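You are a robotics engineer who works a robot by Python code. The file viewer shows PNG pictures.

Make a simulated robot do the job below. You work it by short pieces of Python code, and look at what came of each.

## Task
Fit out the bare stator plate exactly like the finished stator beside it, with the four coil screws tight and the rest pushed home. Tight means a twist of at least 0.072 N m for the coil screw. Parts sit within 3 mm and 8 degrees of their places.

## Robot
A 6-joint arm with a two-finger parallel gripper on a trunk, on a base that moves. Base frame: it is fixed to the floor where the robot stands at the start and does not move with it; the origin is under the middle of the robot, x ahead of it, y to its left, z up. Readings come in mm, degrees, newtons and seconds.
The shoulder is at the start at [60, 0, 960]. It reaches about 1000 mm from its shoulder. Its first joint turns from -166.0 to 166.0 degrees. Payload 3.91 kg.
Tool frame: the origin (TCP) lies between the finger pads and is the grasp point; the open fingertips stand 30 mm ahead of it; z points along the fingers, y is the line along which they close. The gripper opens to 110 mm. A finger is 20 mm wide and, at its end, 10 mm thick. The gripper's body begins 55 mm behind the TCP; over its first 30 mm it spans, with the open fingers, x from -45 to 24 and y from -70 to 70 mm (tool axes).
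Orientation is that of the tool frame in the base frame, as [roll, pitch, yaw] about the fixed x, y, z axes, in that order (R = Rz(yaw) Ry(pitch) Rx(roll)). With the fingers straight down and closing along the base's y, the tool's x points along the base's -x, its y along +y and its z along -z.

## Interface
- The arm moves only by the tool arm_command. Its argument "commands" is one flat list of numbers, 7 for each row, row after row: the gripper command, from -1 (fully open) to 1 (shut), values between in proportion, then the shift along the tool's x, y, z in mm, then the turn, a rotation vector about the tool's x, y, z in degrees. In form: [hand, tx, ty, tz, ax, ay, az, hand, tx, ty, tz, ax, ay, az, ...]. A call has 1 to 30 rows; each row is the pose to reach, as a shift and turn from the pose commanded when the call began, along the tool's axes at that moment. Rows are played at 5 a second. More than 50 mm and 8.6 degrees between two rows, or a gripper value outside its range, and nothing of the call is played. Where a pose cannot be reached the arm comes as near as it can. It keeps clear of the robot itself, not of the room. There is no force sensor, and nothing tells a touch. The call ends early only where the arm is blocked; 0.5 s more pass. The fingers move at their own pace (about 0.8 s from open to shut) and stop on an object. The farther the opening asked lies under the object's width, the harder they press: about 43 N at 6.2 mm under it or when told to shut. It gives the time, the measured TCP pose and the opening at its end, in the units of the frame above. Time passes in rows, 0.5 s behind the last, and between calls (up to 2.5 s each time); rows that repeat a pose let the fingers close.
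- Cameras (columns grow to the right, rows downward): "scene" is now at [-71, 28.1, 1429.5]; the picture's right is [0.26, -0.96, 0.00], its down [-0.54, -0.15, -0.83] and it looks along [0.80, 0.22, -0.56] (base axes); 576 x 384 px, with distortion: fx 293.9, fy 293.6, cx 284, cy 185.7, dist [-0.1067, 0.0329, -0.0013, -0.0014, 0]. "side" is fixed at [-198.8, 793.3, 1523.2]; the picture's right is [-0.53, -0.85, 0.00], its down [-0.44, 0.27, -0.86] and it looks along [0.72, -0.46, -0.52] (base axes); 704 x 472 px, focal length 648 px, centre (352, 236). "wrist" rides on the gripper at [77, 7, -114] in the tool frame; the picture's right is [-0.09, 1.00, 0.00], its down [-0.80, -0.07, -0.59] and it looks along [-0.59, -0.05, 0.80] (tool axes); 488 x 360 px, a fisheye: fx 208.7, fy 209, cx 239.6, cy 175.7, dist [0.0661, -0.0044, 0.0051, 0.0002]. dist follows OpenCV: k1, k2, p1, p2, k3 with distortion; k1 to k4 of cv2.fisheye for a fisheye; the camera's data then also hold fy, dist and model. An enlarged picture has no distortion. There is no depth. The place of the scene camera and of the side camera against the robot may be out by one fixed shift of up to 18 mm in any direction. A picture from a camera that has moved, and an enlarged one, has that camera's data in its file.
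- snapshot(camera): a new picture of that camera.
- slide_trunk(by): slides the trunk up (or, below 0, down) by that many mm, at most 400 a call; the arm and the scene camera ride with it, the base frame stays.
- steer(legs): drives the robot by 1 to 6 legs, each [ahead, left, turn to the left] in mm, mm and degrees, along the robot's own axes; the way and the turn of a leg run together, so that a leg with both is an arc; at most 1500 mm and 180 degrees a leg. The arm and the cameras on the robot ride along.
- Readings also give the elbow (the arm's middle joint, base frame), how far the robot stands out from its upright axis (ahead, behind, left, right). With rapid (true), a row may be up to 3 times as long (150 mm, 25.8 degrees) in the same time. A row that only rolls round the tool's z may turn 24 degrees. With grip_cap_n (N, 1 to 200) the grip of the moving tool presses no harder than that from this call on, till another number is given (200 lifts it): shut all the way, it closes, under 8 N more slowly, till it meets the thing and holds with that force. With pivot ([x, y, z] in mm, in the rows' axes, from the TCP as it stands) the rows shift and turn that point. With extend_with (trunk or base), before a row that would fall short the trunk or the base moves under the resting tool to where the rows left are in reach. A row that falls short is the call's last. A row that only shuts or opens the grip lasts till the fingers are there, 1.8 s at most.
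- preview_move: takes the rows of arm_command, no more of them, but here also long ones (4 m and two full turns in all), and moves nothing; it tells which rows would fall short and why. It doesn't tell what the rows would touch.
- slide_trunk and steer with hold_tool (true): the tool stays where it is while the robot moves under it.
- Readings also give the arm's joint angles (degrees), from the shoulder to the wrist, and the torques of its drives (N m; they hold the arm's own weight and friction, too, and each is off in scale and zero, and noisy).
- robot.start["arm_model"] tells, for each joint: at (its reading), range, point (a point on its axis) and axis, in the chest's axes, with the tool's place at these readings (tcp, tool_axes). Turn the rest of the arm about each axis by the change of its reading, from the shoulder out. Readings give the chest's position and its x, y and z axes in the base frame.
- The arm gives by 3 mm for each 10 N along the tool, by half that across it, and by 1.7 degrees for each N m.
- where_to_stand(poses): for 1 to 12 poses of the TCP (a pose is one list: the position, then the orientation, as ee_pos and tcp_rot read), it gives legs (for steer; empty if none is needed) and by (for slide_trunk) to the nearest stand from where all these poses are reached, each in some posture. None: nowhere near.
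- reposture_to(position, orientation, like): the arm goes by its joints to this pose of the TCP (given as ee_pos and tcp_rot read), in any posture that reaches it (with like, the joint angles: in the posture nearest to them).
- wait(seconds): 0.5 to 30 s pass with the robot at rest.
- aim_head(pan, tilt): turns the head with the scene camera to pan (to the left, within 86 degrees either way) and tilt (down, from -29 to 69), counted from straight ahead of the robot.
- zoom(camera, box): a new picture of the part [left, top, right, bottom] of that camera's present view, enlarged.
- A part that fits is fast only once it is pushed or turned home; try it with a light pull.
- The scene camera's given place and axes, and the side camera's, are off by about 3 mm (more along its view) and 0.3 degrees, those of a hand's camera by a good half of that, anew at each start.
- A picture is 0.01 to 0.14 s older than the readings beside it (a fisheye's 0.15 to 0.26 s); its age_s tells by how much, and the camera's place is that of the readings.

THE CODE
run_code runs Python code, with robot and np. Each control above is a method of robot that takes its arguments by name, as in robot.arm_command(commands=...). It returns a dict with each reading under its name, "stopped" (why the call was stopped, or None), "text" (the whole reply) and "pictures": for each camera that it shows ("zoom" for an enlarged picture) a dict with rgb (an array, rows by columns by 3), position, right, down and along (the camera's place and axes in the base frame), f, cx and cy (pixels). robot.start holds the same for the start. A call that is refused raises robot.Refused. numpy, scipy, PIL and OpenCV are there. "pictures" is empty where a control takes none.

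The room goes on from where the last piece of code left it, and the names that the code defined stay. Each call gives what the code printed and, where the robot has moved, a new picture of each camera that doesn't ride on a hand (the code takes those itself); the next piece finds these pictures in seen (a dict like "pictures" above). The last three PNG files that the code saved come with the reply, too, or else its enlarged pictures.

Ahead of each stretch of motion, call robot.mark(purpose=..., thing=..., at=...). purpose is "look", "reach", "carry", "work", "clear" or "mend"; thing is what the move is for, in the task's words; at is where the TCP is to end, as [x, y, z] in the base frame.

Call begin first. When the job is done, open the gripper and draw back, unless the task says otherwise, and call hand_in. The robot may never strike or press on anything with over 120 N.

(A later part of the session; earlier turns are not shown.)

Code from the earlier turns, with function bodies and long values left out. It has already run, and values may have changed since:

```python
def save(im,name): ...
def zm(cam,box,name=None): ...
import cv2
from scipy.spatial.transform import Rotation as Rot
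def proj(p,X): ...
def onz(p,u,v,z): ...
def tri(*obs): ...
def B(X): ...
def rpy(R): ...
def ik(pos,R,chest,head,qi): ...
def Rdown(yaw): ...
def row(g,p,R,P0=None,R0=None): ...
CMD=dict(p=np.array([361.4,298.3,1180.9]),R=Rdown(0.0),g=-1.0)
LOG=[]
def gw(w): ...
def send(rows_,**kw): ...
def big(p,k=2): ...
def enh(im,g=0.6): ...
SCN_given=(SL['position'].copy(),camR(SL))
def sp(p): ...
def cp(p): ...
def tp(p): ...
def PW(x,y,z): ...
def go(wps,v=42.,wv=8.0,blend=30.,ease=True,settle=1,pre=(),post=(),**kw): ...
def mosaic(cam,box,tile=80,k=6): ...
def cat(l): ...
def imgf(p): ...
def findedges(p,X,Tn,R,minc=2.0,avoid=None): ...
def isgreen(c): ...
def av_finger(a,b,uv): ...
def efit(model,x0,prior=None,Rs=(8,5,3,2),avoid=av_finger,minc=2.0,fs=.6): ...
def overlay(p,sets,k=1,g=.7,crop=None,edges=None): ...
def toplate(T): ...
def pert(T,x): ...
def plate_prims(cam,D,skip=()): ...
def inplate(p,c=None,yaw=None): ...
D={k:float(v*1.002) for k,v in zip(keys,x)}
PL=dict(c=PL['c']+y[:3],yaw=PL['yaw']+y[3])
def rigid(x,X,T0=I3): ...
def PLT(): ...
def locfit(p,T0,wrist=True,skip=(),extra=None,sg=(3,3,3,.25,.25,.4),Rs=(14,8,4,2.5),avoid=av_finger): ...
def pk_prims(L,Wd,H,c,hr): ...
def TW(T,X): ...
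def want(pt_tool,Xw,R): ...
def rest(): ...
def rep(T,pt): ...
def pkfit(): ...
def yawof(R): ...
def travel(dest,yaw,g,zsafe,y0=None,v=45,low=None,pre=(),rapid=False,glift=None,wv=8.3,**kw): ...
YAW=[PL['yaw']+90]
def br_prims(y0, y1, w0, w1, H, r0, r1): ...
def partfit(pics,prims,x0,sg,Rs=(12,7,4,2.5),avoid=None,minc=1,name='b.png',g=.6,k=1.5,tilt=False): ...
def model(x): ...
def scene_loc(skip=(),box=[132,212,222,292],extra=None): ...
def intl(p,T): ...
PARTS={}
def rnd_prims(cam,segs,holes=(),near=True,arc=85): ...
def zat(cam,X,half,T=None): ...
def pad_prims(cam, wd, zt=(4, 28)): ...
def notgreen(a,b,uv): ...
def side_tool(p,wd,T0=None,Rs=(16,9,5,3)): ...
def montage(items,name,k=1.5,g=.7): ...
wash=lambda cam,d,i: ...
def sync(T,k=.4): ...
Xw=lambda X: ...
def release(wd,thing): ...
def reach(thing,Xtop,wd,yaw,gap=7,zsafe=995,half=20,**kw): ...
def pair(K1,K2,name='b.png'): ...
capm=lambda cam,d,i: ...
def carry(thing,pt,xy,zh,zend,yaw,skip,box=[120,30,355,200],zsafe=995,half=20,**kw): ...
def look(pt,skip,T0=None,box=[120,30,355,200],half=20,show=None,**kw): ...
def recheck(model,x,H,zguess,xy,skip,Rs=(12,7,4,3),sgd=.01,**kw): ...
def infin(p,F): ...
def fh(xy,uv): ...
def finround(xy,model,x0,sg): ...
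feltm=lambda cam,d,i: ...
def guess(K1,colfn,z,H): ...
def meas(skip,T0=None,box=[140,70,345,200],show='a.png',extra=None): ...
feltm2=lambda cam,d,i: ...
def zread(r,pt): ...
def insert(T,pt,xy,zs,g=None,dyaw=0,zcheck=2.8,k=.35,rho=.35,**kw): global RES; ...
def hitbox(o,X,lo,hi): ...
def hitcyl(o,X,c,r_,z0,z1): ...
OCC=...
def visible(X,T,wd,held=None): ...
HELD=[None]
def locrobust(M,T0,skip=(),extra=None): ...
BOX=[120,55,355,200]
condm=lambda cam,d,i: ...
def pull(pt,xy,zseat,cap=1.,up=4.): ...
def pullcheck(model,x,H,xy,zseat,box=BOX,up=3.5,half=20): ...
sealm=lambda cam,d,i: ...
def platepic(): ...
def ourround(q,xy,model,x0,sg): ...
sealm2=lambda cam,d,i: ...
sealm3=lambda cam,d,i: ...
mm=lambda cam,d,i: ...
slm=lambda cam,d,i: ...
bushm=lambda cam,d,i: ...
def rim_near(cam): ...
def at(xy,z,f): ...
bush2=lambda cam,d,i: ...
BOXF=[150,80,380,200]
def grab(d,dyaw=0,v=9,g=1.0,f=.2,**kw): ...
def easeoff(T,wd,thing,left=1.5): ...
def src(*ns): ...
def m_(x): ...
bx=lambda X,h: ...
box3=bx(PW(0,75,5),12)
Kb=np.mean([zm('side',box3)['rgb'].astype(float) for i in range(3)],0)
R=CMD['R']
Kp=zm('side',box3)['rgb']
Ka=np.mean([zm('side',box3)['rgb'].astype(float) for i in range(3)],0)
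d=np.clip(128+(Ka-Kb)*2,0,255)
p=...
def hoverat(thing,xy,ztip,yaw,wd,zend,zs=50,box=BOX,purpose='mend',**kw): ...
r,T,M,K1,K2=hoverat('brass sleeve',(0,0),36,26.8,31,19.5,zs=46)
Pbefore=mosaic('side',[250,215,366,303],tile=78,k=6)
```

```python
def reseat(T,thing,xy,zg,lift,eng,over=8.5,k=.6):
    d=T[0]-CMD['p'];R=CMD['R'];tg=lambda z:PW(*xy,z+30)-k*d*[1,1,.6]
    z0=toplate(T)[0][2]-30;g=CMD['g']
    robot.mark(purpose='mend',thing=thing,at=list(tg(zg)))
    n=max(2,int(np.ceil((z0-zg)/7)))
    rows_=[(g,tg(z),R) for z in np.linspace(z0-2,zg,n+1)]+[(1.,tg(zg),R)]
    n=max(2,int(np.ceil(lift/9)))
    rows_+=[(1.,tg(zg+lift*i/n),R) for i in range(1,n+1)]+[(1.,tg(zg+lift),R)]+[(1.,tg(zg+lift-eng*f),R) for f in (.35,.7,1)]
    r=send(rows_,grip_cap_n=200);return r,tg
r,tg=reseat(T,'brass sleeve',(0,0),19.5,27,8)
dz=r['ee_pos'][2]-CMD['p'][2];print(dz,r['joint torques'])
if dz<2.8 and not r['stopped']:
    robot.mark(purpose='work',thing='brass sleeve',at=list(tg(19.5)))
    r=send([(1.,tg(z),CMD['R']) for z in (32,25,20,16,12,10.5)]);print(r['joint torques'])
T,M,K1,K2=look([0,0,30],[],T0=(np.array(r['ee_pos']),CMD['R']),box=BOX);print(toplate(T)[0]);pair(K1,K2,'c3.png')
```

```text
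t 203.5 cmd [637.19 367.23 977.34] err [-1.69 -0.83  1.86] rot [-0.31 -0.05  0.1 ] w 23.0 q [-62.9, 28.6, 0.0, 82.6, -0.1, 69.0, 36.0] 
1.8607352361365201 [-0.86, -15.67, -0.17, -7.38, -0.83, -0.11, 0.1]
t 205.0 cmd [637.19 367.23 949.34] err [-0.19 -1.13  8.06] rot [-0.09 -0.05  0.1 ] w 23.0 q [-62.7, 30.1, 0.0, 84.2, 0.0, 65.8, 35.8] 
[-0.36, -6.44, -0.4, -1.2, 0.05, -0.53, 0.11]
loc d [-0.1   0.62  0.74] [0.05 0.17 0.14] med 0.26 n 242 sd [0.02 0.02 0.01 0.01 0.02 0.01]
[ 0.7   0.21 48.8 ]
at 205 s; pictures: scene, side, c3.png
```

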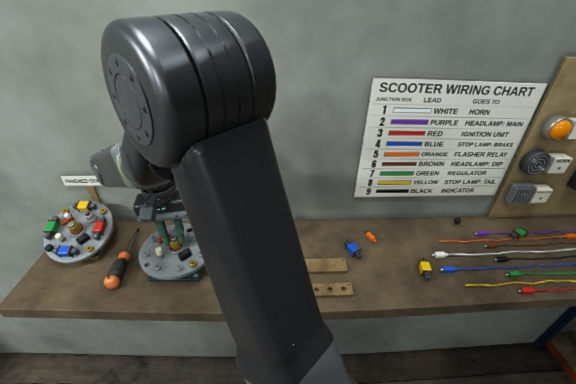

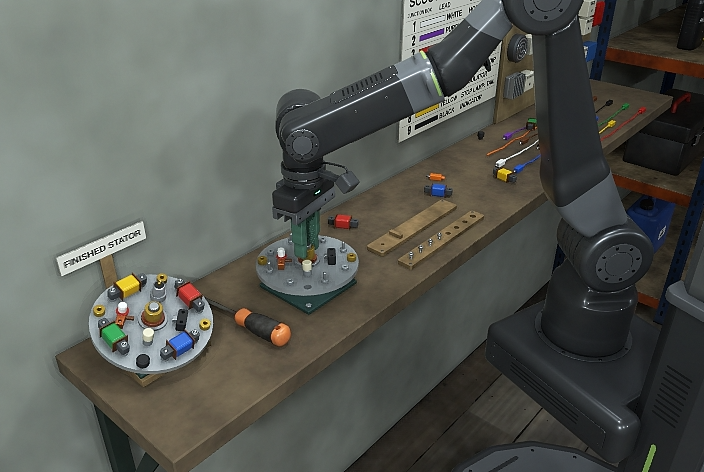

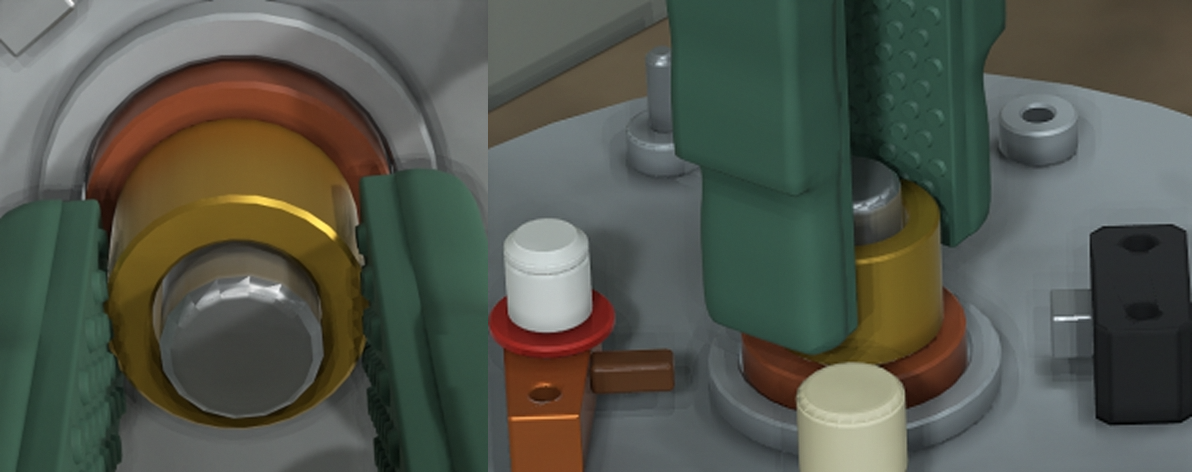

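```python
def offrows(T,wd,left=1.0):
    p=CMD['p'].copy();p[2]=T[0][2]-left;mid=(p+CMD['p'])/2
    return [(1.,mid,CMD['R']),(1.,p,CMD['R']),(gw(wd),p,CMD['R'])]
r=easeoff(T,31,'brass sleeve')
r,T,M,K1,K2=hoverat('felt',(-40,0),29,16.8,21,16.5,zs=42)
print(toplate(T)[0]);pair(K1,K2,'c3.png')
```

```text
t 206.2 cmd [637.19 367.23 956.64] err [-0.59  0.57 -0.14] rot [-0.22 -0.    0.1 ] w 31.1 q [-62.7, 30.1, 0.0, 84.3, -0.1, 65.7, 35.8] 
t 207.3 cmd [600.93 385.77 968.34] err [-0.23 -2.17  0.56] rot [-0.29 -0.09 -0.  ] w 21.1 q [-67.7, 28.8, 0.0, 84.2, -0.2, 67.2, 50.8] 
loc d [-0.18 -1.06 -0.46] [-0.23  0.05  0.17] med 0.26 n 219 sd [0.02 0.03 0.02 0.02 0.02 0.01]
[-39.66  -1.02  58.54]
at 208 s; pictures: scene, side, c3.png
```

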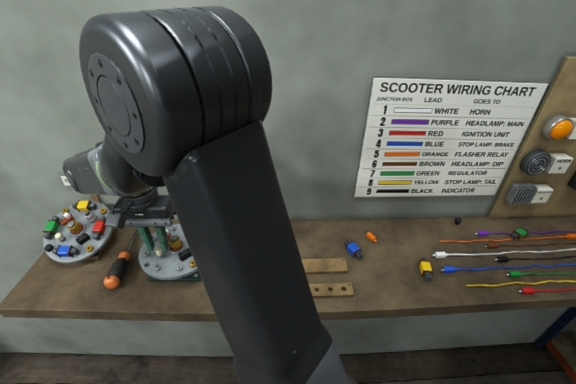

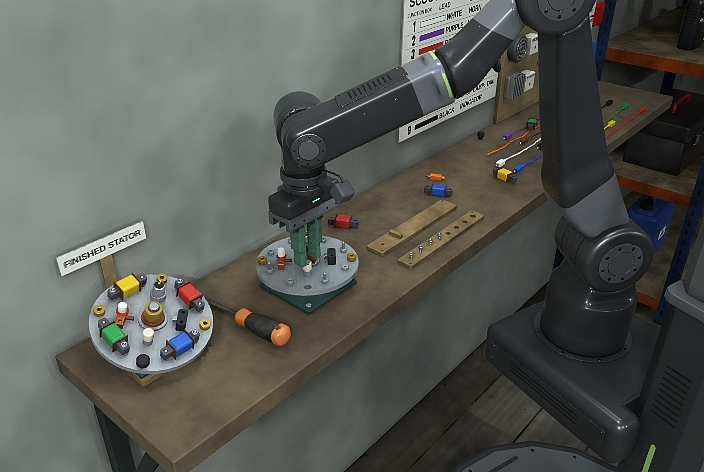

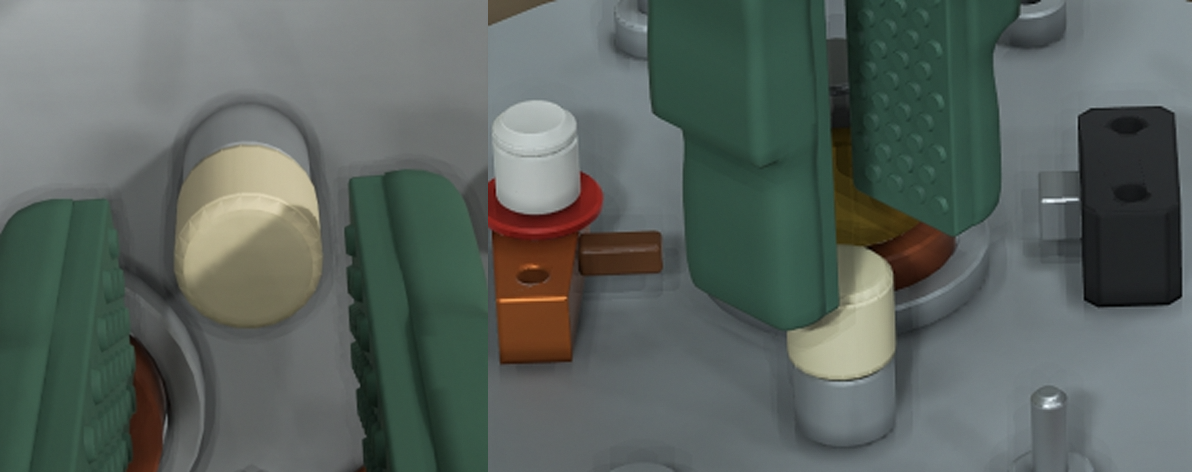

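```python
r,tg=reseat(T,'felt',(-40,0),17,15.5,9.5,k=.5)
dz=r['ee_pos'][2]-CMD['p'][2];print(dz,r['joint torques'])
if dz<2.5 and not r['stopped']:
    robot.mark(purpose='work',thing='felt',at=list(tg(17)))
    r=send([(1.,tg(z),CMD['R']) for z in (19,15,11,8.5)]);print(r['joint torques'])
T,M,K1,K2=look([0,0,30],[],T0=(np.array(r['ee_pos']),CMD['R']),box=BOX);print(toplate(T)[0]);pair(K1,K2,'c3.png')
```

```text
t 210.6 cmd [601.02 386.3  962.48] err [ 0.18  0.9  -0.88] rot [-0.41 -0.02 -0.3 ] w 13.4 q [-67.7, 29.4, 0.0, 84.4, -0.2, 66.5, 51.3] 
-0.8764701174056881 [-0.97, -15.96, -0.49, -7.24, -0.78, -0.11, 0.08]
t 211.7 cmd [601.02 386.3  947.98] err [-1.12 -0.6   8.82] rot [-0.26 -0.18 -0.2 ] w 13.4 q [-67.8, 29.9, 0.0, 85.0, -0.4, 65.2, 51.4] 
[-1.15, -6.38, -0.46, -1.14, 0.68, -0.26, 0.08]
loc d [ 0.6   0.08 -0.89] [-0.07 -0.19 -0.3 ] med 0.25 n 215 sd [0.02 0.02 0.02 0.02 0.02 0.01]
[-40.39  -0.2   46.57]
at 212 s; pictures: scene, side, c3.png
```

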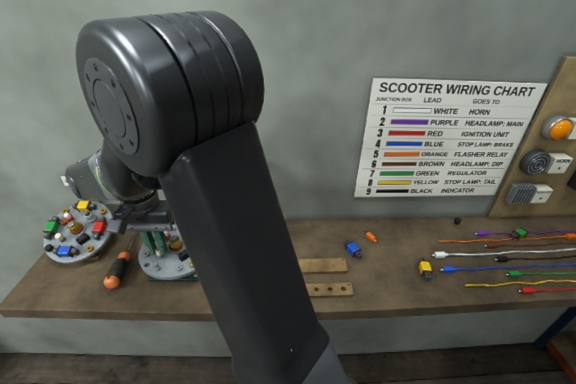

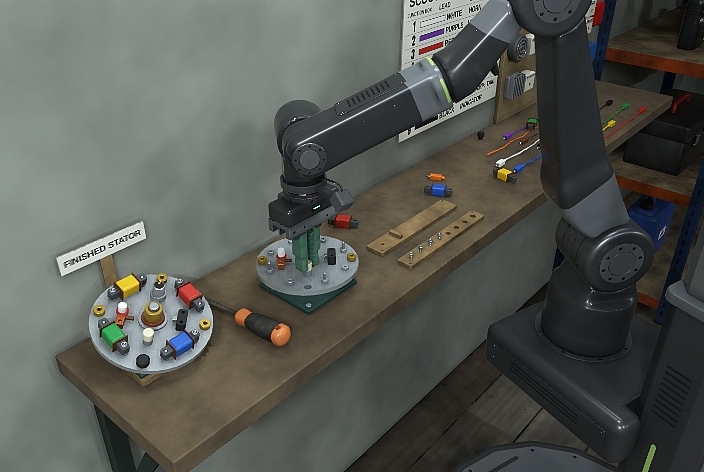

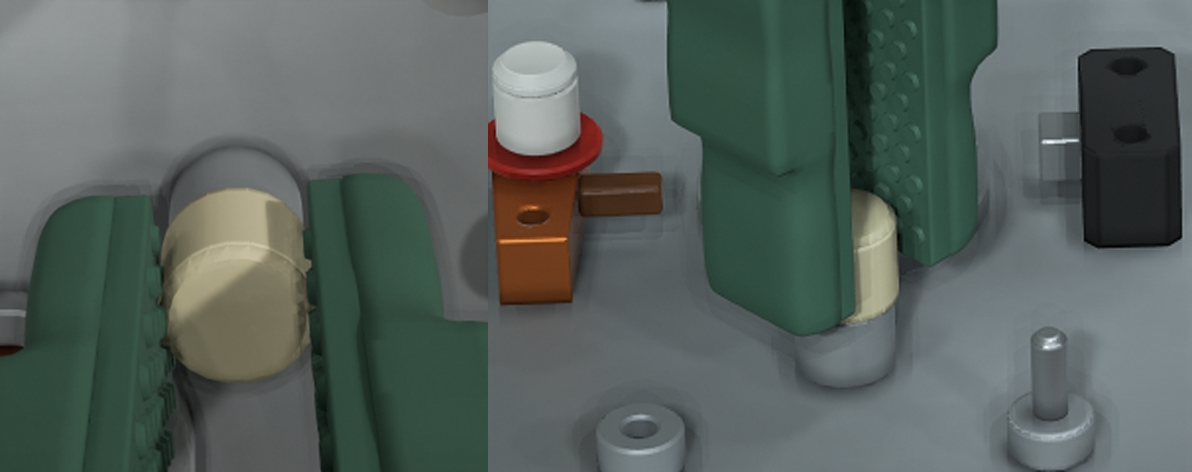

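```python
r=easeoff(T,21,'felt')
r,T,M,K1,K2=hoverat('pickup',(0,-41),22,61.8,35.5,6.5,zs=38)
print(toplate(T)[0],rpy(toplate(T)[1]));pair(K1,K2,'c3.png');print(D)
```

```text
t 212.8 cmd [601.02 386.3  954.41] err [ 0.28 -1.5  -1.21] rot [-0.51 -0.05 -0.4 ] w 21.4 q [-67.6, 29.9, 0.0, 85.2, -0.2, 65.3, 51.2] 
t 214.9 cmd [616.8  330.73 961.34] err [-1.2  -2.23 -1.44] rot [-0.26  0.14 -0.2 ] w 35.7 q [-62.8, 24.9, 0.0, 91.4, 0.0, 63.9, 1.0] 
loc d [ 0.11 -1.28 -0.51] [-0.15  0.2   0.05] med 0.19 n 174 sd [0.03 0.02 0.03 0.03 0.03 0.01]
[  0.7  -42.08  51.49] [179.89  -0.23 -89.94]
{'R': 87.02, 'rh': 75.0, 'hr': 5.295934237072238, 'hg': 6.2814024417454135, 'ba': 62.58133864041186, 'bb': 27.93723446651351, 'bh': 5.519915836151901, 'br': 5.88079302121563, 'sr': 2.3228563248033356, 'pr': 2.4462044996277363, 'ph': 18.537, 'kr': 1.952271049056507, 'ky': -41.0, 'kx': 9.0, 'ay': 43.0, 'a1x': 0.0, 'a2x': -17.0, 'ar': 2.4460057242180326, 'shr': 7.530745472831845, 'fx': -39.97279143426224, 'fh': 10.466990363581878, 'fr': 6.950868614832106, 'fi': 3.249433593147239, 'ro': 20.872320182380136, 'ri': 16.400603014970358, 'rz': 4.487017728840783, 'cx': 42.866203370663, 'ch': 11.372132873518401, 'co': 11.605651819407047, 'ci': 9.411172438437193}
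at 215 s; pictures: scene, side, c3.png
```

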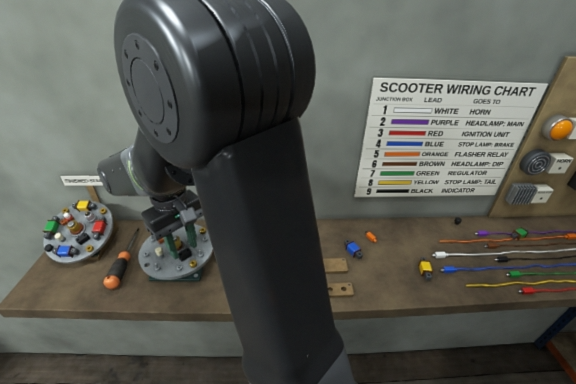

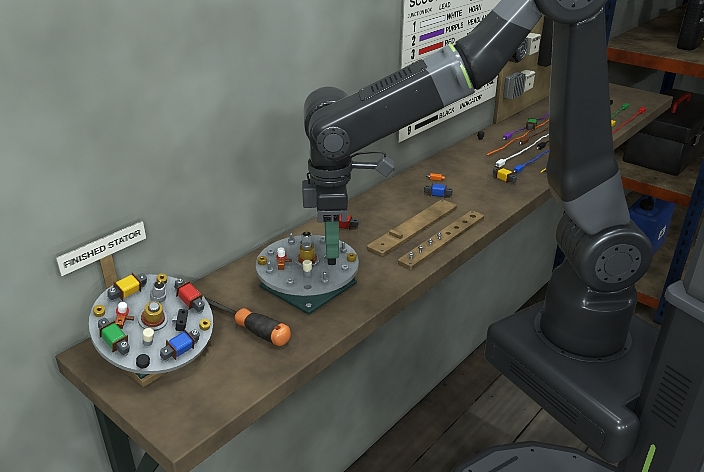

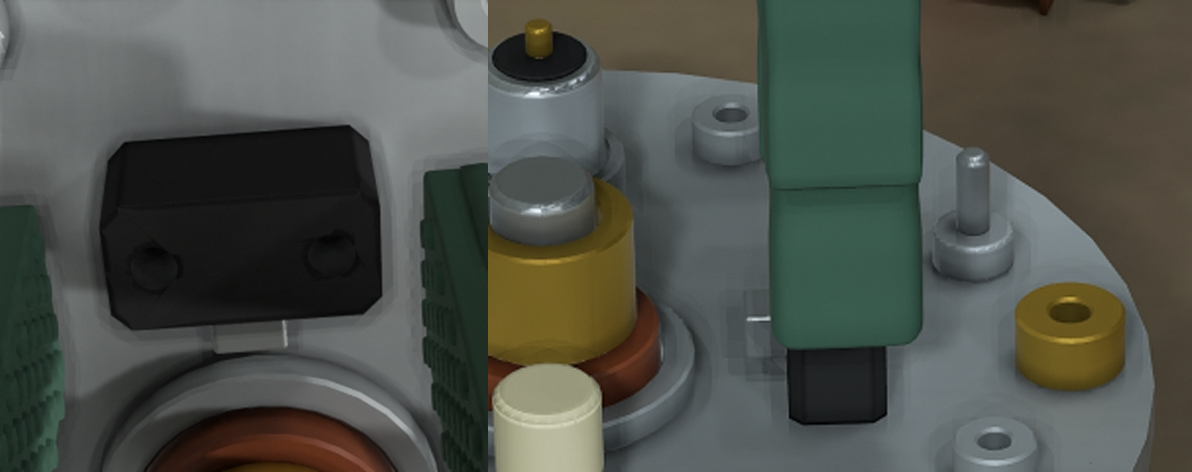

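```python
r,tg=reseat(T,'pickup',(0,-41),7,13.5,10,k=.5)
dz=r['ee_pos'][2]-CMD['p'][2];print(dz,r['joint torques'])
if dz<2.3 and not r['stopped']:
    robot.mark(purpose='work',thing='pickup',at=list(tg(7)))
    r=send([(1.,tg(z),CMD['R']) for z in (7,3,0,-2)]);print(r['joint torques'])
T,M,K1,K2=look([0,0,30],[],T0=(np.array(r['ee_pos']),CMD['R']),box=BOX);print(toplate(T)[0]);pair(K1,K2,'c3.png')
```

```text
t 218.5 cmd [616.75 331.37 949.99] err [-0.75  0.63  0.81] rot [-0.4  0.1 -0.2] w 27.1 q [-63.0, 26.0, 0.0, 91.7, -0.1, 62.5, 1.2] 
0.8082098374380848 [-0.8, -14.2, -0.38, -7.47, -0.67, -0.22, 0.08]
t 219.6 cmd [616.75 331.37 937.49] err [-0.55 -0.07  9.51] rot [-0.22  0.01 -0.2 ] w 27.1 q [-63.0, 26.5, 0.0, 92.0, 0.0, 61.6, 1.1] 
[-0.39, -5.23, -0.39, -1.36, 0.22, -0.6, 0.07]
loc d [ 0.58  0.08 -0.93] [-0.13  0.17  0.05] med 0.21 n 160 sd [0.02 0.02 0.02 0.03 0.03 0.01]
[ -0.33 -40.44  36.73]
at 220 s; pictures: scene, side, c3.png
```

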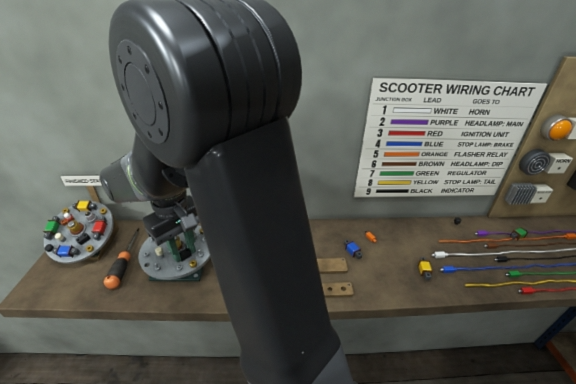

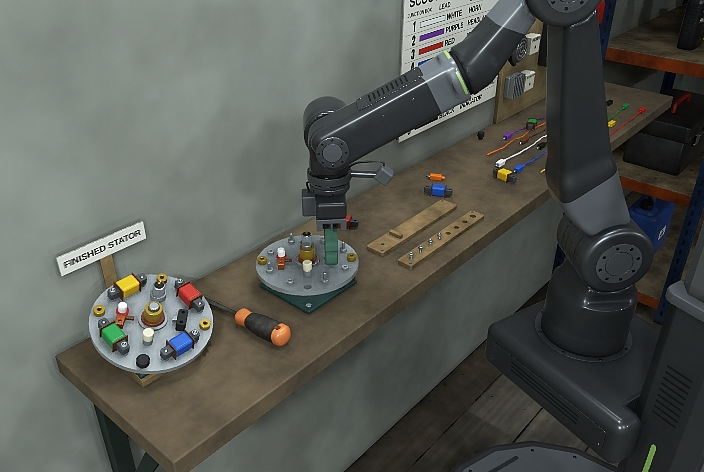

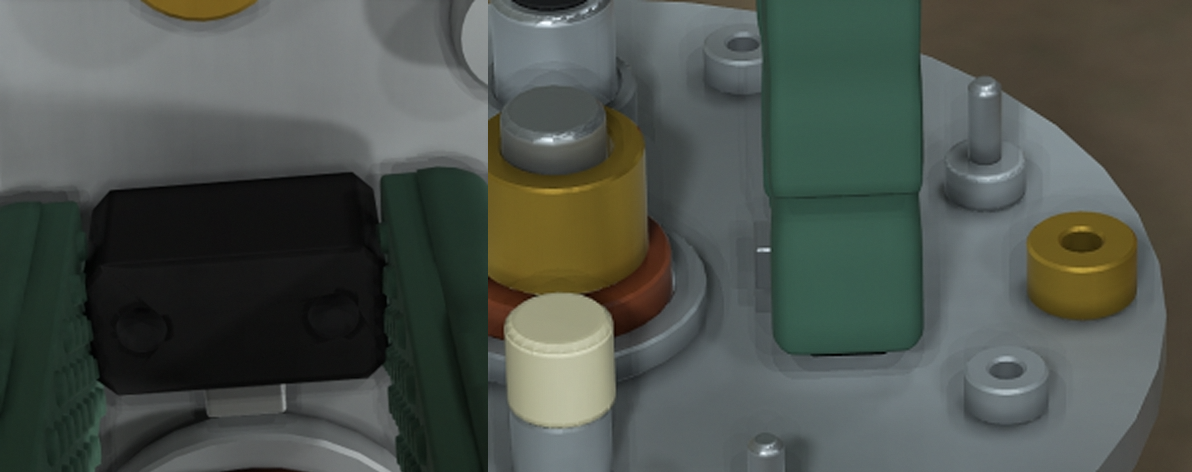

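```python
r=easeoff(T,35.5,'pickup')
robot.mark(purpose='mend',thing='brass bush',at=list(PW(0,-75,34)))
r=go([(PW(0,-41,30+25),None,None),(PW(0,-75,30+25),None,gw(21)),(PW(0,-75,30+13),None,None)],v=18,blend=8,settle=0);r=rest()
T,M,K1,K2=look([0,0,34],[],box=BOXF);print(toplate(T)[0],rpy(toplate(T)[1]));pair(K1,K2,'c3.png')
```

```text
t 220.9 cmd [616.75 331.37 944.57] err [-0.75 -0.37  1.23] rot [-0.4  0.1 -0.2] w 35.0 q [-63.0, 26.4, 0.0, 92.2, -0.1, 61.6, 1.2] 
t 222.5 cmd [600.73 300.77 952.34] err [0.27 0.23 1.66] rot [-0.4  0.1 -0.2] w 21.3 q [-63.1, 21.9, 0.0, 97.1, -0.1, 61.2, 1.3] 
loc d [0.46 0.22 0.99] [-0.33  0.18 -0.01] med 0.2 n 87 sd [0.07 0.05 0.06 0.07 0.05 0.04]
[  0.3  -74.59  43.99] [180.    -0.37 -90.01]
at 223 s; pictures: scene, side, c3.png
```

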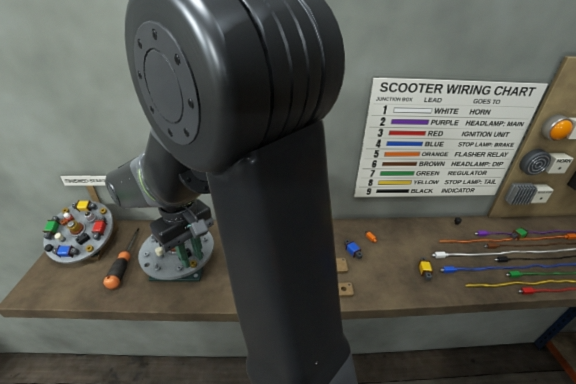

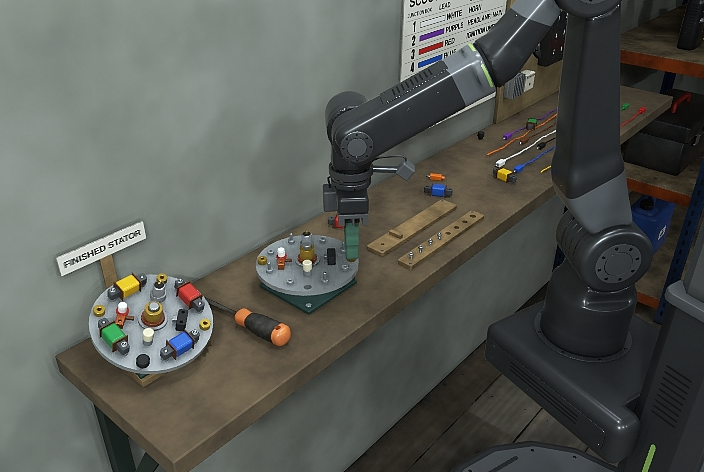

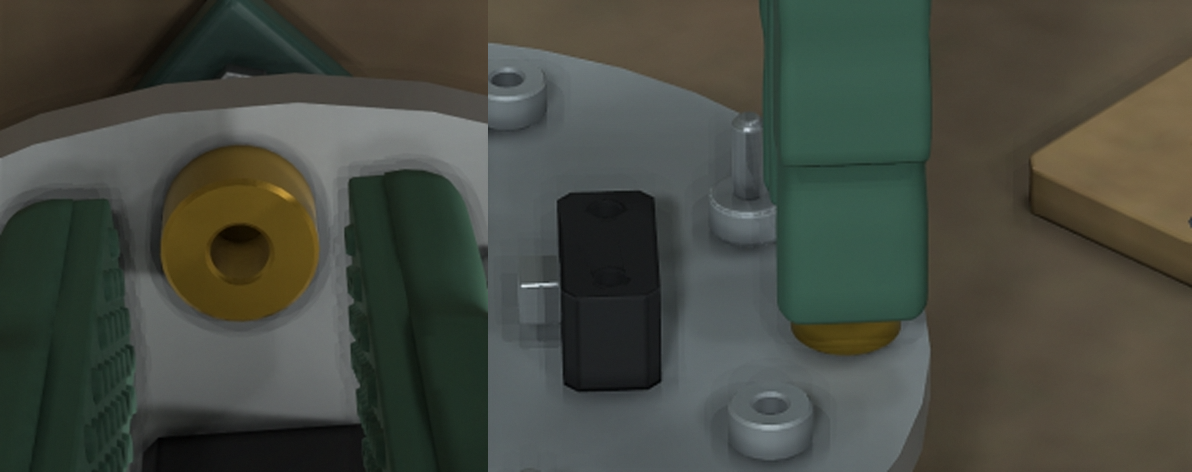

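```python
r,tg=reseat(T,'brass bush',(0,-75),3,12,9,k=.5)
dz=r['ee_pos'][2]-CMD['p'][2];print(dz,r['joint torques'])
if dz<2.8 and not r['stopped']:
    robot.mark(purpose='work',thing='brass bush',at=list(tg(3)))
    r=send([(1.,tg(z),CMD['R']) for z in (2.5,-1.5,-4,-5.5)]);print(r['joint torques'])
T,M,K1,K2=look([0,0,30],[],T0=(np.array(r['ee_pos']),CMD['R']),box=BOXF);print(toplate(T)[0]);pair(K1,K2,'c3.png')
Cg_=zat('scene',PARTS['grom'],24);Sg_=zat('side',PARTS['grom'],24)
save(np.hstack([enh(Sg_['rgb']),enh(cv2.resize(Cg_['rgb'],(708,472)))]),'c4.png')
```

```text
t 226.0 cmd [600.5  300.66 945.04] err [-0.4  -0.96  2.66] rot [-0.4  0.1  0. ] w 14.6 q [-63.1, 22.5, 0.0, 97.7, -0.1, 60.1, 1.3] 
2.655690240482727 [-0.7, -13.14, -0.38, -6.51, -0.72, -0.08, 0.1]
t 227.1 cmd [600.5  300.66 933.54] err [-1.   -0.46  8.56] rot [ 0.12 -0.41 -0.3 ] w 14.6 q [-63.2, 22.8, 0.0, 98.3, -0.4, 58.7, 1.7] 
[-1.19, -4.43, -0.18, 0.01, 0.69, -0.04, -0.05]
loc d [1.33 0.24 0.75] [ 0.06 -0.2   0.02] med 0.16 n 52 sd [0.05 0.04 0.07 0.07 0.05 0.03]
[  0.24 -75.25  33.51]
at 227 s; pictures: scene, side, c3.png, c4.png
```

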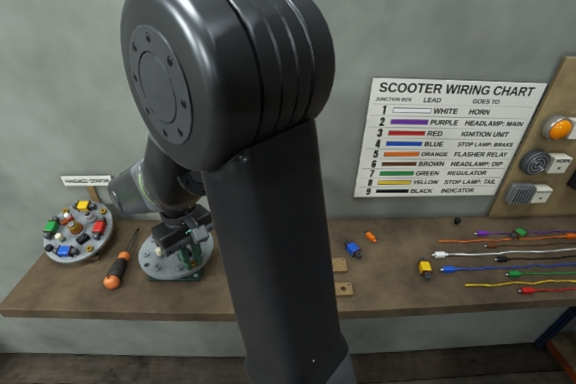

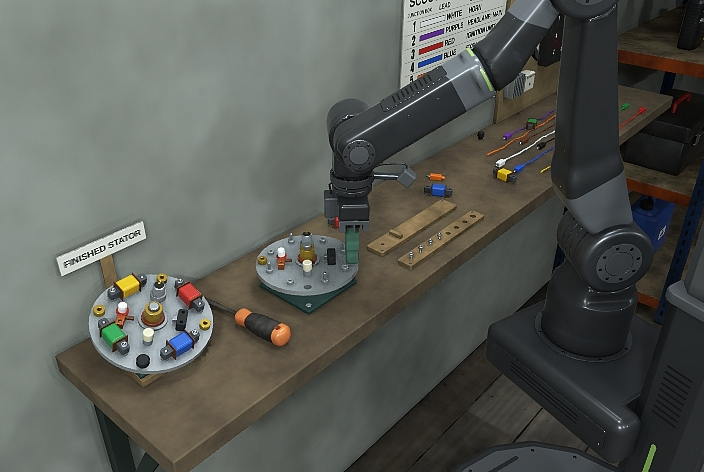

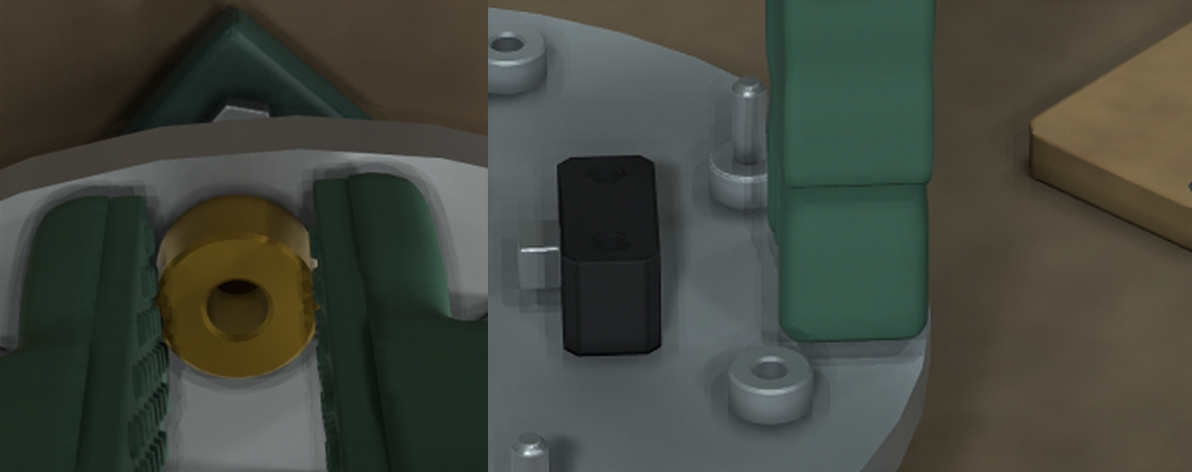

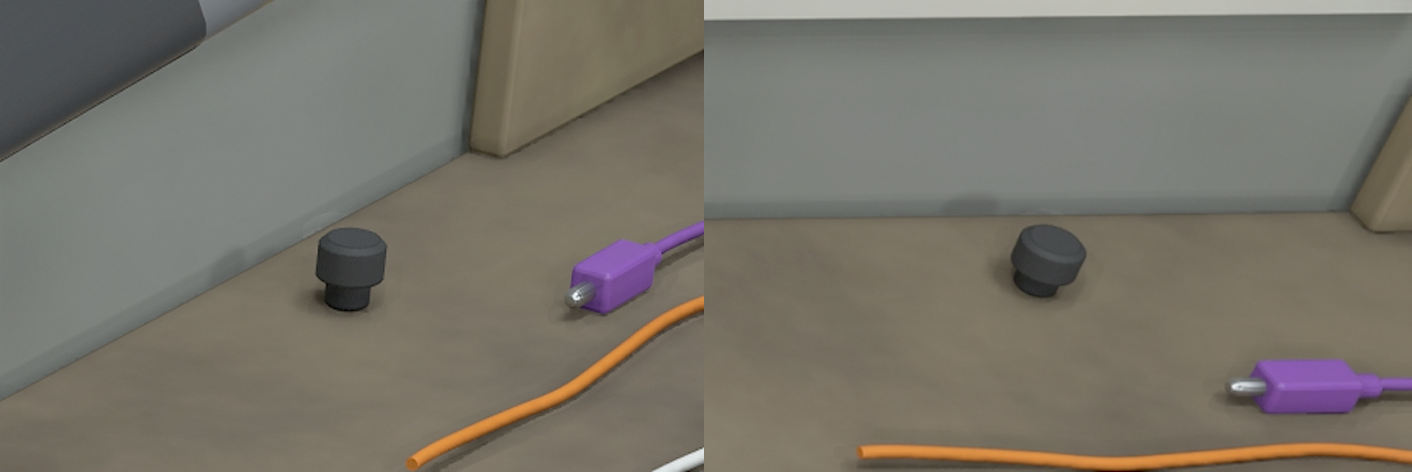

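```python
qs=sp(Sg_);qc=cp(Cg_);kc=Cg_['rgb'].shape[1]/708;print(Cg_['rgb'].shape,Cg_['position'],SCN_given[0])
c_=lambda u,v:(qc,(u-704)*kc,v*472/472*Cg_['rgb'].shape[0]/472)
X,e=tri((qs,352,239),c_(1050,240));print('top',X,e,B(X))
for z in (859.3,):
    print('stem base side',onz(qs,347,298,z),'scene',onz(*c_(1036,281),z))
    print('wall side',B(onz(qs,0,397,z)),B(onz(qs,468,153,z)),'scene',B(onz(*c_(704,218),z)),B(onz(*c_(1350,211),z)))
    print('board front',B(onz(qs,500,155,z)),B(onz(*c_(1372,231),z)))
Cw=zm('scene',[340,150,440,230]);Sw=zm('side',[385,90,465,160])
save(np.hstack([enh(Sw['rgb']),enh(cv2.resize(Cw['rgb'],None,fx=472/Cw['rgb'].shape[0],fy=472/Cw['rgb'].shape[0]))]),'c4.png')
print(robot.start['arm_model'])
```

```text
(384, 576, 3) [ 227.9   -2.9 1429.8] [ 228.4    0.1 1429.5]
top [ 976.75 -329.02  876.05] [0.82, 0.82] [ 845.14 -589.94  876.05]
stem base side [ 978.31 -330.36  859.3 ] scene [ 976.2 -330.5  859.3]
wall side [ 877.18 -476.05  859.3 ] [ 877.43 -703.89  859.3 ] scene [ 874.59 -501.78  859.3 ] [ 875.83 -708.05  859.3 ]
board front [ 869.98 -708.54  859.3 ] [ 866.21 -709.03  859.3 ]
{'at': [-100.71, 1.1, 0.0, 81.6, 0.0, 97.3, 100.71], 'range': [[-164.0, 164.0], [-84.0, 118.0], [0.0, 0.0], [2.0, 152.0], [-164.0, 164.0], [-115.0, 115.0], [-172.0, 172.0]], 'point': [[60.4, -0.5, -179.9], [60.5, -0.6, 0.1], [60.1, 1.8, 129.1], [68.5, -41.9, 430.9], [46.1, 76.7, 396.1], [64.9, 327.4, 427.3], [64.9, 327.4, 357.3]], 'axis': [[-0.0005, 0.0006, -1.0], [-0.9826, -0.1859, 0.0004], [0.0, 0.0, 0.0], [-0.9826, -0.1859, 0.0004], [-0.1843, 0.9745, 0.1277], [-0.9826, -0.1859, 0.0004], [-0.0005, 0.0007, -1.0]], 'slides': [False, False, False, False, False, False, False], 'tcp': [64.8, 327.5, 222.3], 'tool_axes': [[-1.0, 0.0, 0.0005], [0.0, 1.0, 0.0007], [-0.0005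, 0.0007, -1.0]]}
at 227 s; pictures: c4.png
```

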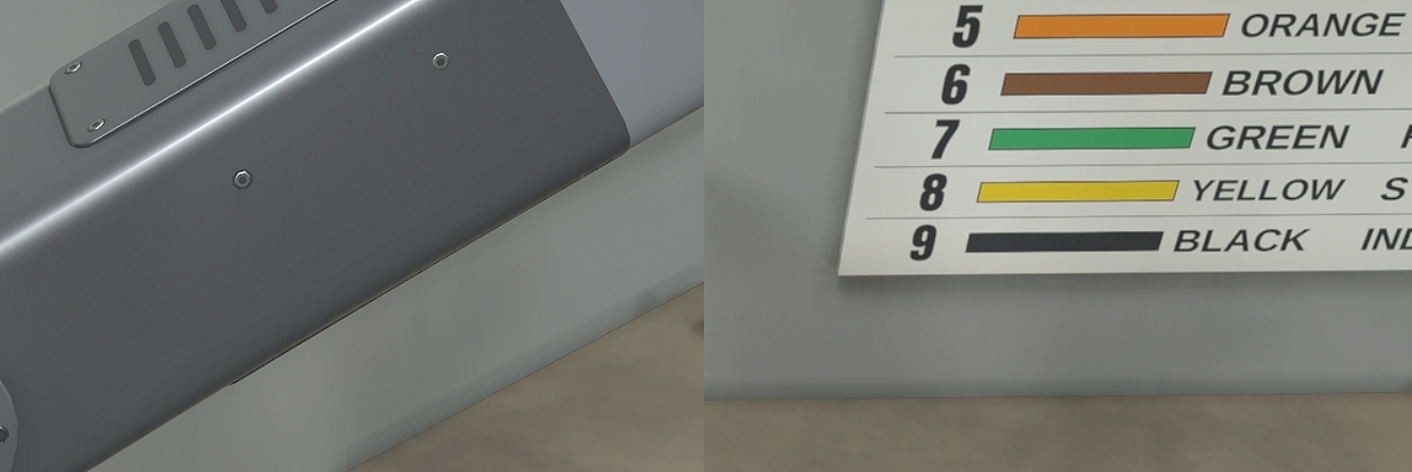

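```python
grm=lambda cam,d,i:rnd_prims(cam,[(d[0],-1.8,-d[1]+.8,'sb'),(d[0]-1.6,0,0,'f'),(d[2],-d[1]-4,-d[1]-d[3]+.5,'sb')])
for q in (qs,qc): imgf(q)
def m_(x):
    o=[]
    for q,dd in((qs,np.zeros(3)),(qc,np.r_[x[7:10]])):
        c=x[:3]+dd;X,Tn=grm(q['position']-c,x[3:7],1);o.append((q,X+c,Tn))
    return o
x0=np.r_[977.5,-329.5,877,9,10.5,5.9,7.5,0,0,0]
xg,inf=efit(m_,x0,lambda x:np.r_[(x-x0)/np.array([3,3,3,1,1,1,1,1.5,1.5,1.5])*.3,(x[2]-x[4]-x[6]-859.3)*2],Rs=(9,5,3,2),avoid=None);print(xg,inf['med'])
save(np.hstack([overlay(m[0],[(m[1],(255,0,255))],k=3,g=.5,crop=(m[0]['rgb'].shape[1]/2-90,m[0]['rgb'].shape[0]/2-70,m[0]['rgb'].shape[1]/2+90,m[0]['rgb'].shape[0]/2+100)) for m in inf['M']]),'c4.png')
st=robot.start['pictures']['side']
Xc,e=tri((sp(seen['side']),399.5,141.5),(cp(Cw),(838-704)*Cw['rgb'].shape[0]/472,274*Cw['rgb'].shape[0]/472));print('chart corner',B(Xc),e)
Ry=lambda a:Rot.from_euler('y',a,degrees=True).as_matrix()
Rg=Rdown(16.3)@Ry(-25)
tgp=xg[:3]+[0,0,-3.5]-Rg@np.array([3,0,28])
print(robot.preview_move(commands=row(0,CMD['p']+[0,0,80],CMD['R'])+row(0,tgp+[-20,-6,80],Rg)+row(0,tgp,Rg))['text'])
print(ik(tgp,Rg,np.array(LOG[-1]['r']['chest position']) if 'chest position' in LOG[-1]['r'] else [298,-30,960],0.2,[25,40,0,70,0,50,-40]));print(LOG[-1]['r'].keys())
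```

```text
[ 975.19 -327.38  877.86    8.91   10.93    5.87    7.66   -1.64   -2.06   -0.16] 0.20457093621552253
chart corner [ 868.71 -274.93  942.23] [1.09, 1.09]
every row is in reach
(array([ 26.17,  50.  ,   0.  ,  59.2 ,  20.67,  53.57, -52.12]), np.float64(3.841433169549787e-12))
dict_keys(['stopped', 'text', 'clock', 'ee_pos', 'tcp_rot', 'gripper_width', 'joint angles', 'joint torques', 'elbow', "joints allow a turn about the tool's z of", 'trunk travel left (down, up)', 'robot x, y, heading', 'stands out', 'chest position', 'chest axes', 'head pan, tilt'])
at 227 s; pictures: scene, side, c4.png
```

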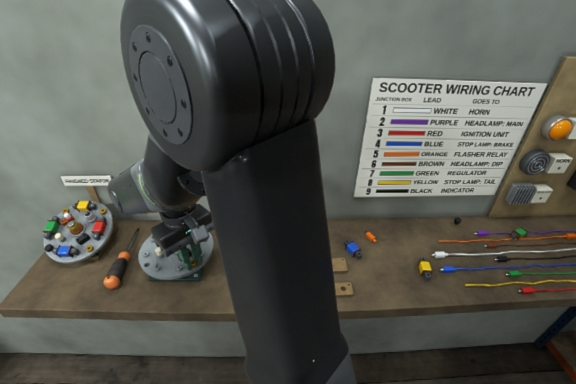

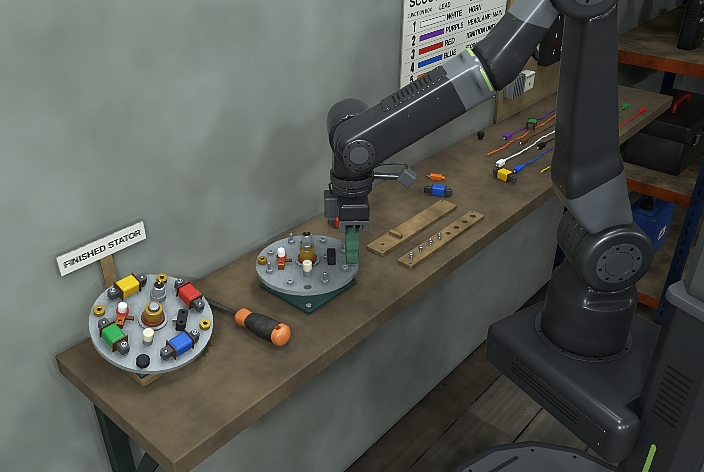

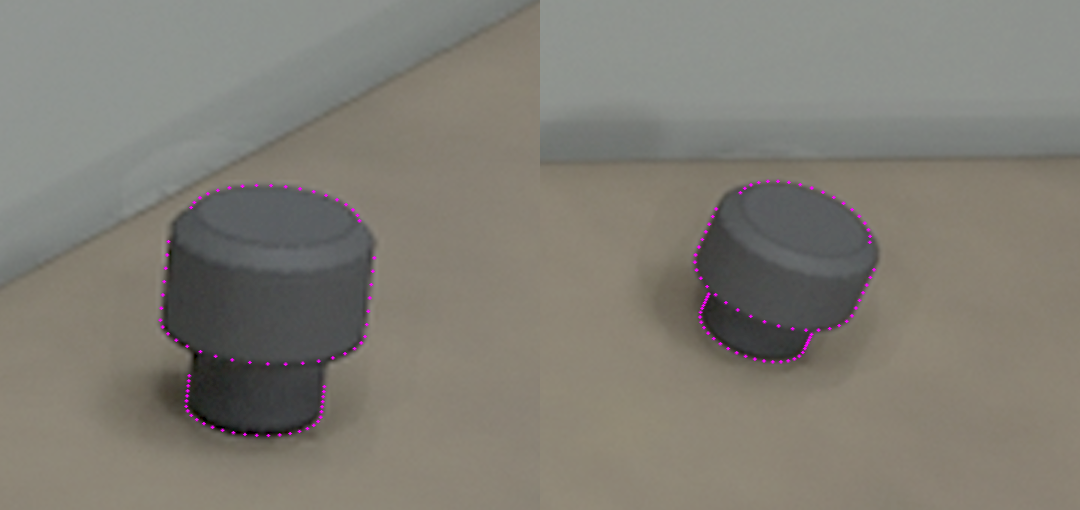

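```python
r=easeoff(T,21,'brass bush')
TH=24;Rg=Rdown(16.3)@Ry(-TH);s_,c2_=np.sin(np.radians(TH)),np.cos(np.radians(TH))
dn=np.array([s_,0,c2_]);hh_=np.array([c2_,0,-s_])
PTg=dn*(10*s_+30*c2_+1.3)+hh_*(4*c2_-30*s_)   # head underside centre in the tool frame
print(PTg)
Xu=np.array([975.3,-328,877.9-11])
fin_=Xu-Rg@PTg+[1.0,2.0,0];hov=fin_+[0,0,17];Nn=np.array([np.cos(np.radians(16.3)),np.sin(np.radians(16.3)),0])
robot.mark(purpose='reach',thing='grommet',at=list(fin_))
a=CMD['p'].copy();a[2]=995;b=hov-Nn*40;b[2]=990
r=go([(a,None,None),(b,Rg,gw(29)),(hov,None,None)],v=45,wv=8.3,blend=35,settle=0);YAW[0]=16.3;r=rest()
K1=zm('wrist',[212,105,272,165]);K2=zat('side',Xu+[0,0,12],20);K3=zat('scene',Xu+[0,0,30],30)
pair(K1,K2,'c3.png');save(enh(big(K3,1.5)),'c4.png')
```

```text
t 228.9 cmd [600.5  300.66 941.35] err [-1.3  -1.26  0.35] rot [-0.1 -0.4 -0. ] w 21.4 q [-63.3, 22.7, 0.0, 98.5, -0.3, 58.8, 1.6] 
[ 5.52  0.   33.42]
t 234.1 cmd [ 968.1  -328.4   916.67] err [-0.1  -2.    2.43] rot [-0.09 -0.03 -0.14] w 28.7 q [25.6, 48.8, 0.0, 58.1, 18.8, 56.2, -50.1]
at 235 s; pictures: scene, side, c3.png, c4.png
```

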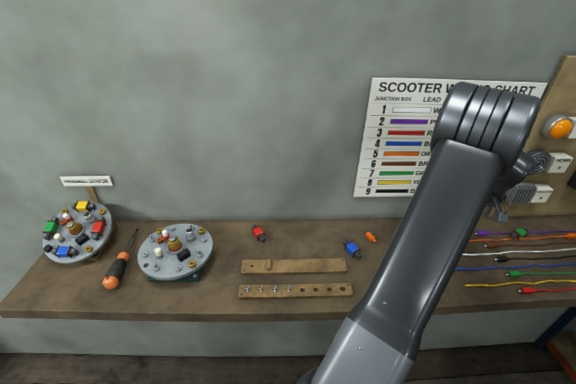

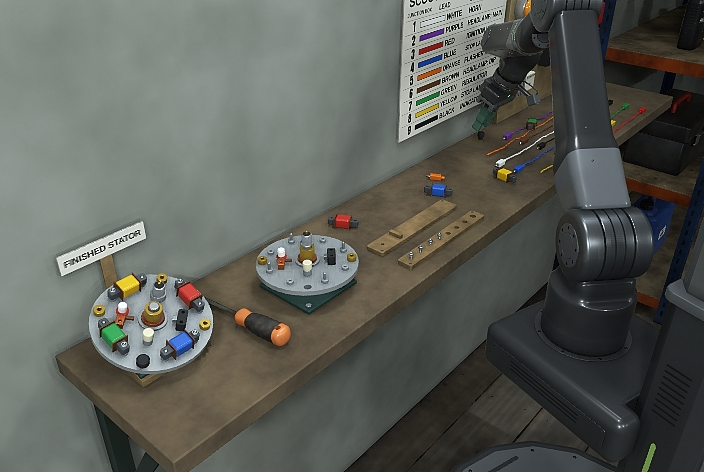

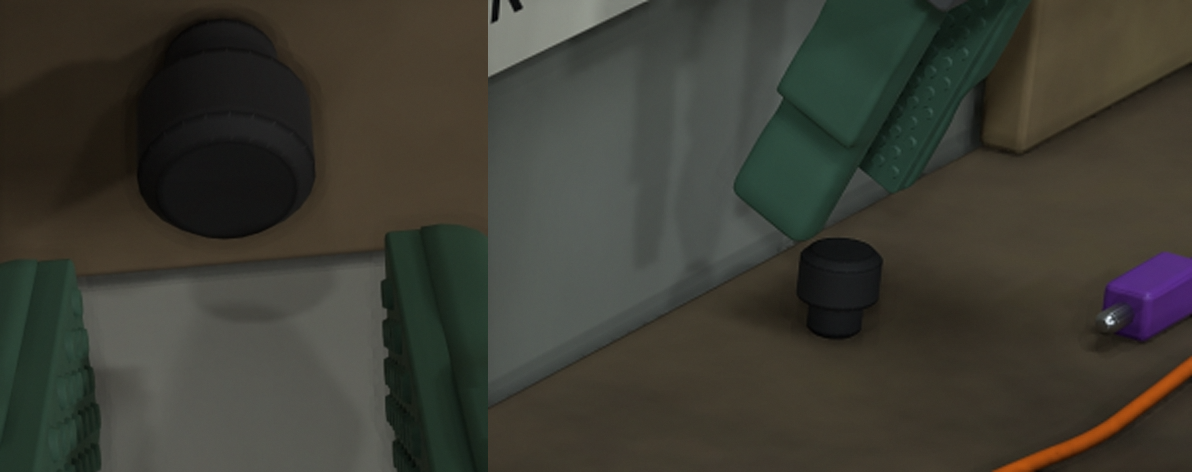

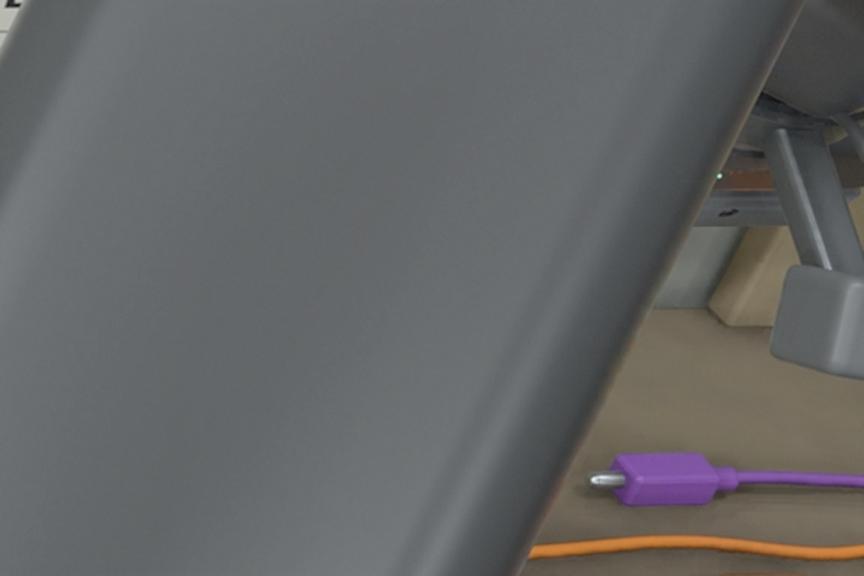

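```python
Th,Xp=side_tool(K2,28.7,T0=(np.array(r['ee_pos']),CMD['R']))
save(overlay(intl(sp(K2),Th),[(Xp,(255,0,0))],k=1.5),'c4.png')
g0=PTg+dn*(17+1.5-11)
xq=partfit([tp(K1),intl(sp(K2),Th)],grm,np.r_[g0,0,0,TH,8.91,10.93,5.87,7.66],[3,3,3,.01,.1,.1,.1,.1,.1,.1],avoid=av_finger,Rs=(20,12,7,4,3),tilt=True,name='c3.png',g=.45)
print('move',xq[:3]+dn*11-PTg,CMD['R']@(xq[:3]+dn*11-PTg))
q=platepic()
print('felt',ourround(q,(-40,0),feltm,[24.6,7.0,14],[2,.2,.5]) if False else '')
Pnow=mosaic('side',[250,215,366,303],tile=78,k=6)
save(np.vstack([Pbefore['rgb'][60:460],Pnow['rgb'][60:460],np.clip(128+2*(Pnow['rgb'].astype(float)-Pbefore['rgb']),0,255).astype(np.uint8)[60:460]]),'c5.png')
```

```text
side tool d [ 1.46  1.61 -0.72] med 0.27 13
part [11.3   0.03 39.24  0.    0.1  23.88  8.89 10.86  5.91  7.66] med 0.48 sd [0.02 0.01 0.02 0.01 0.06 0.08 0.01 0.03 0.01 0.03]
move [10.25  0.03 15.87] [ -2.8   -0.79 -18.67]
felt
at 235 s; pictures: c4.png, c3.png, c5.png
```

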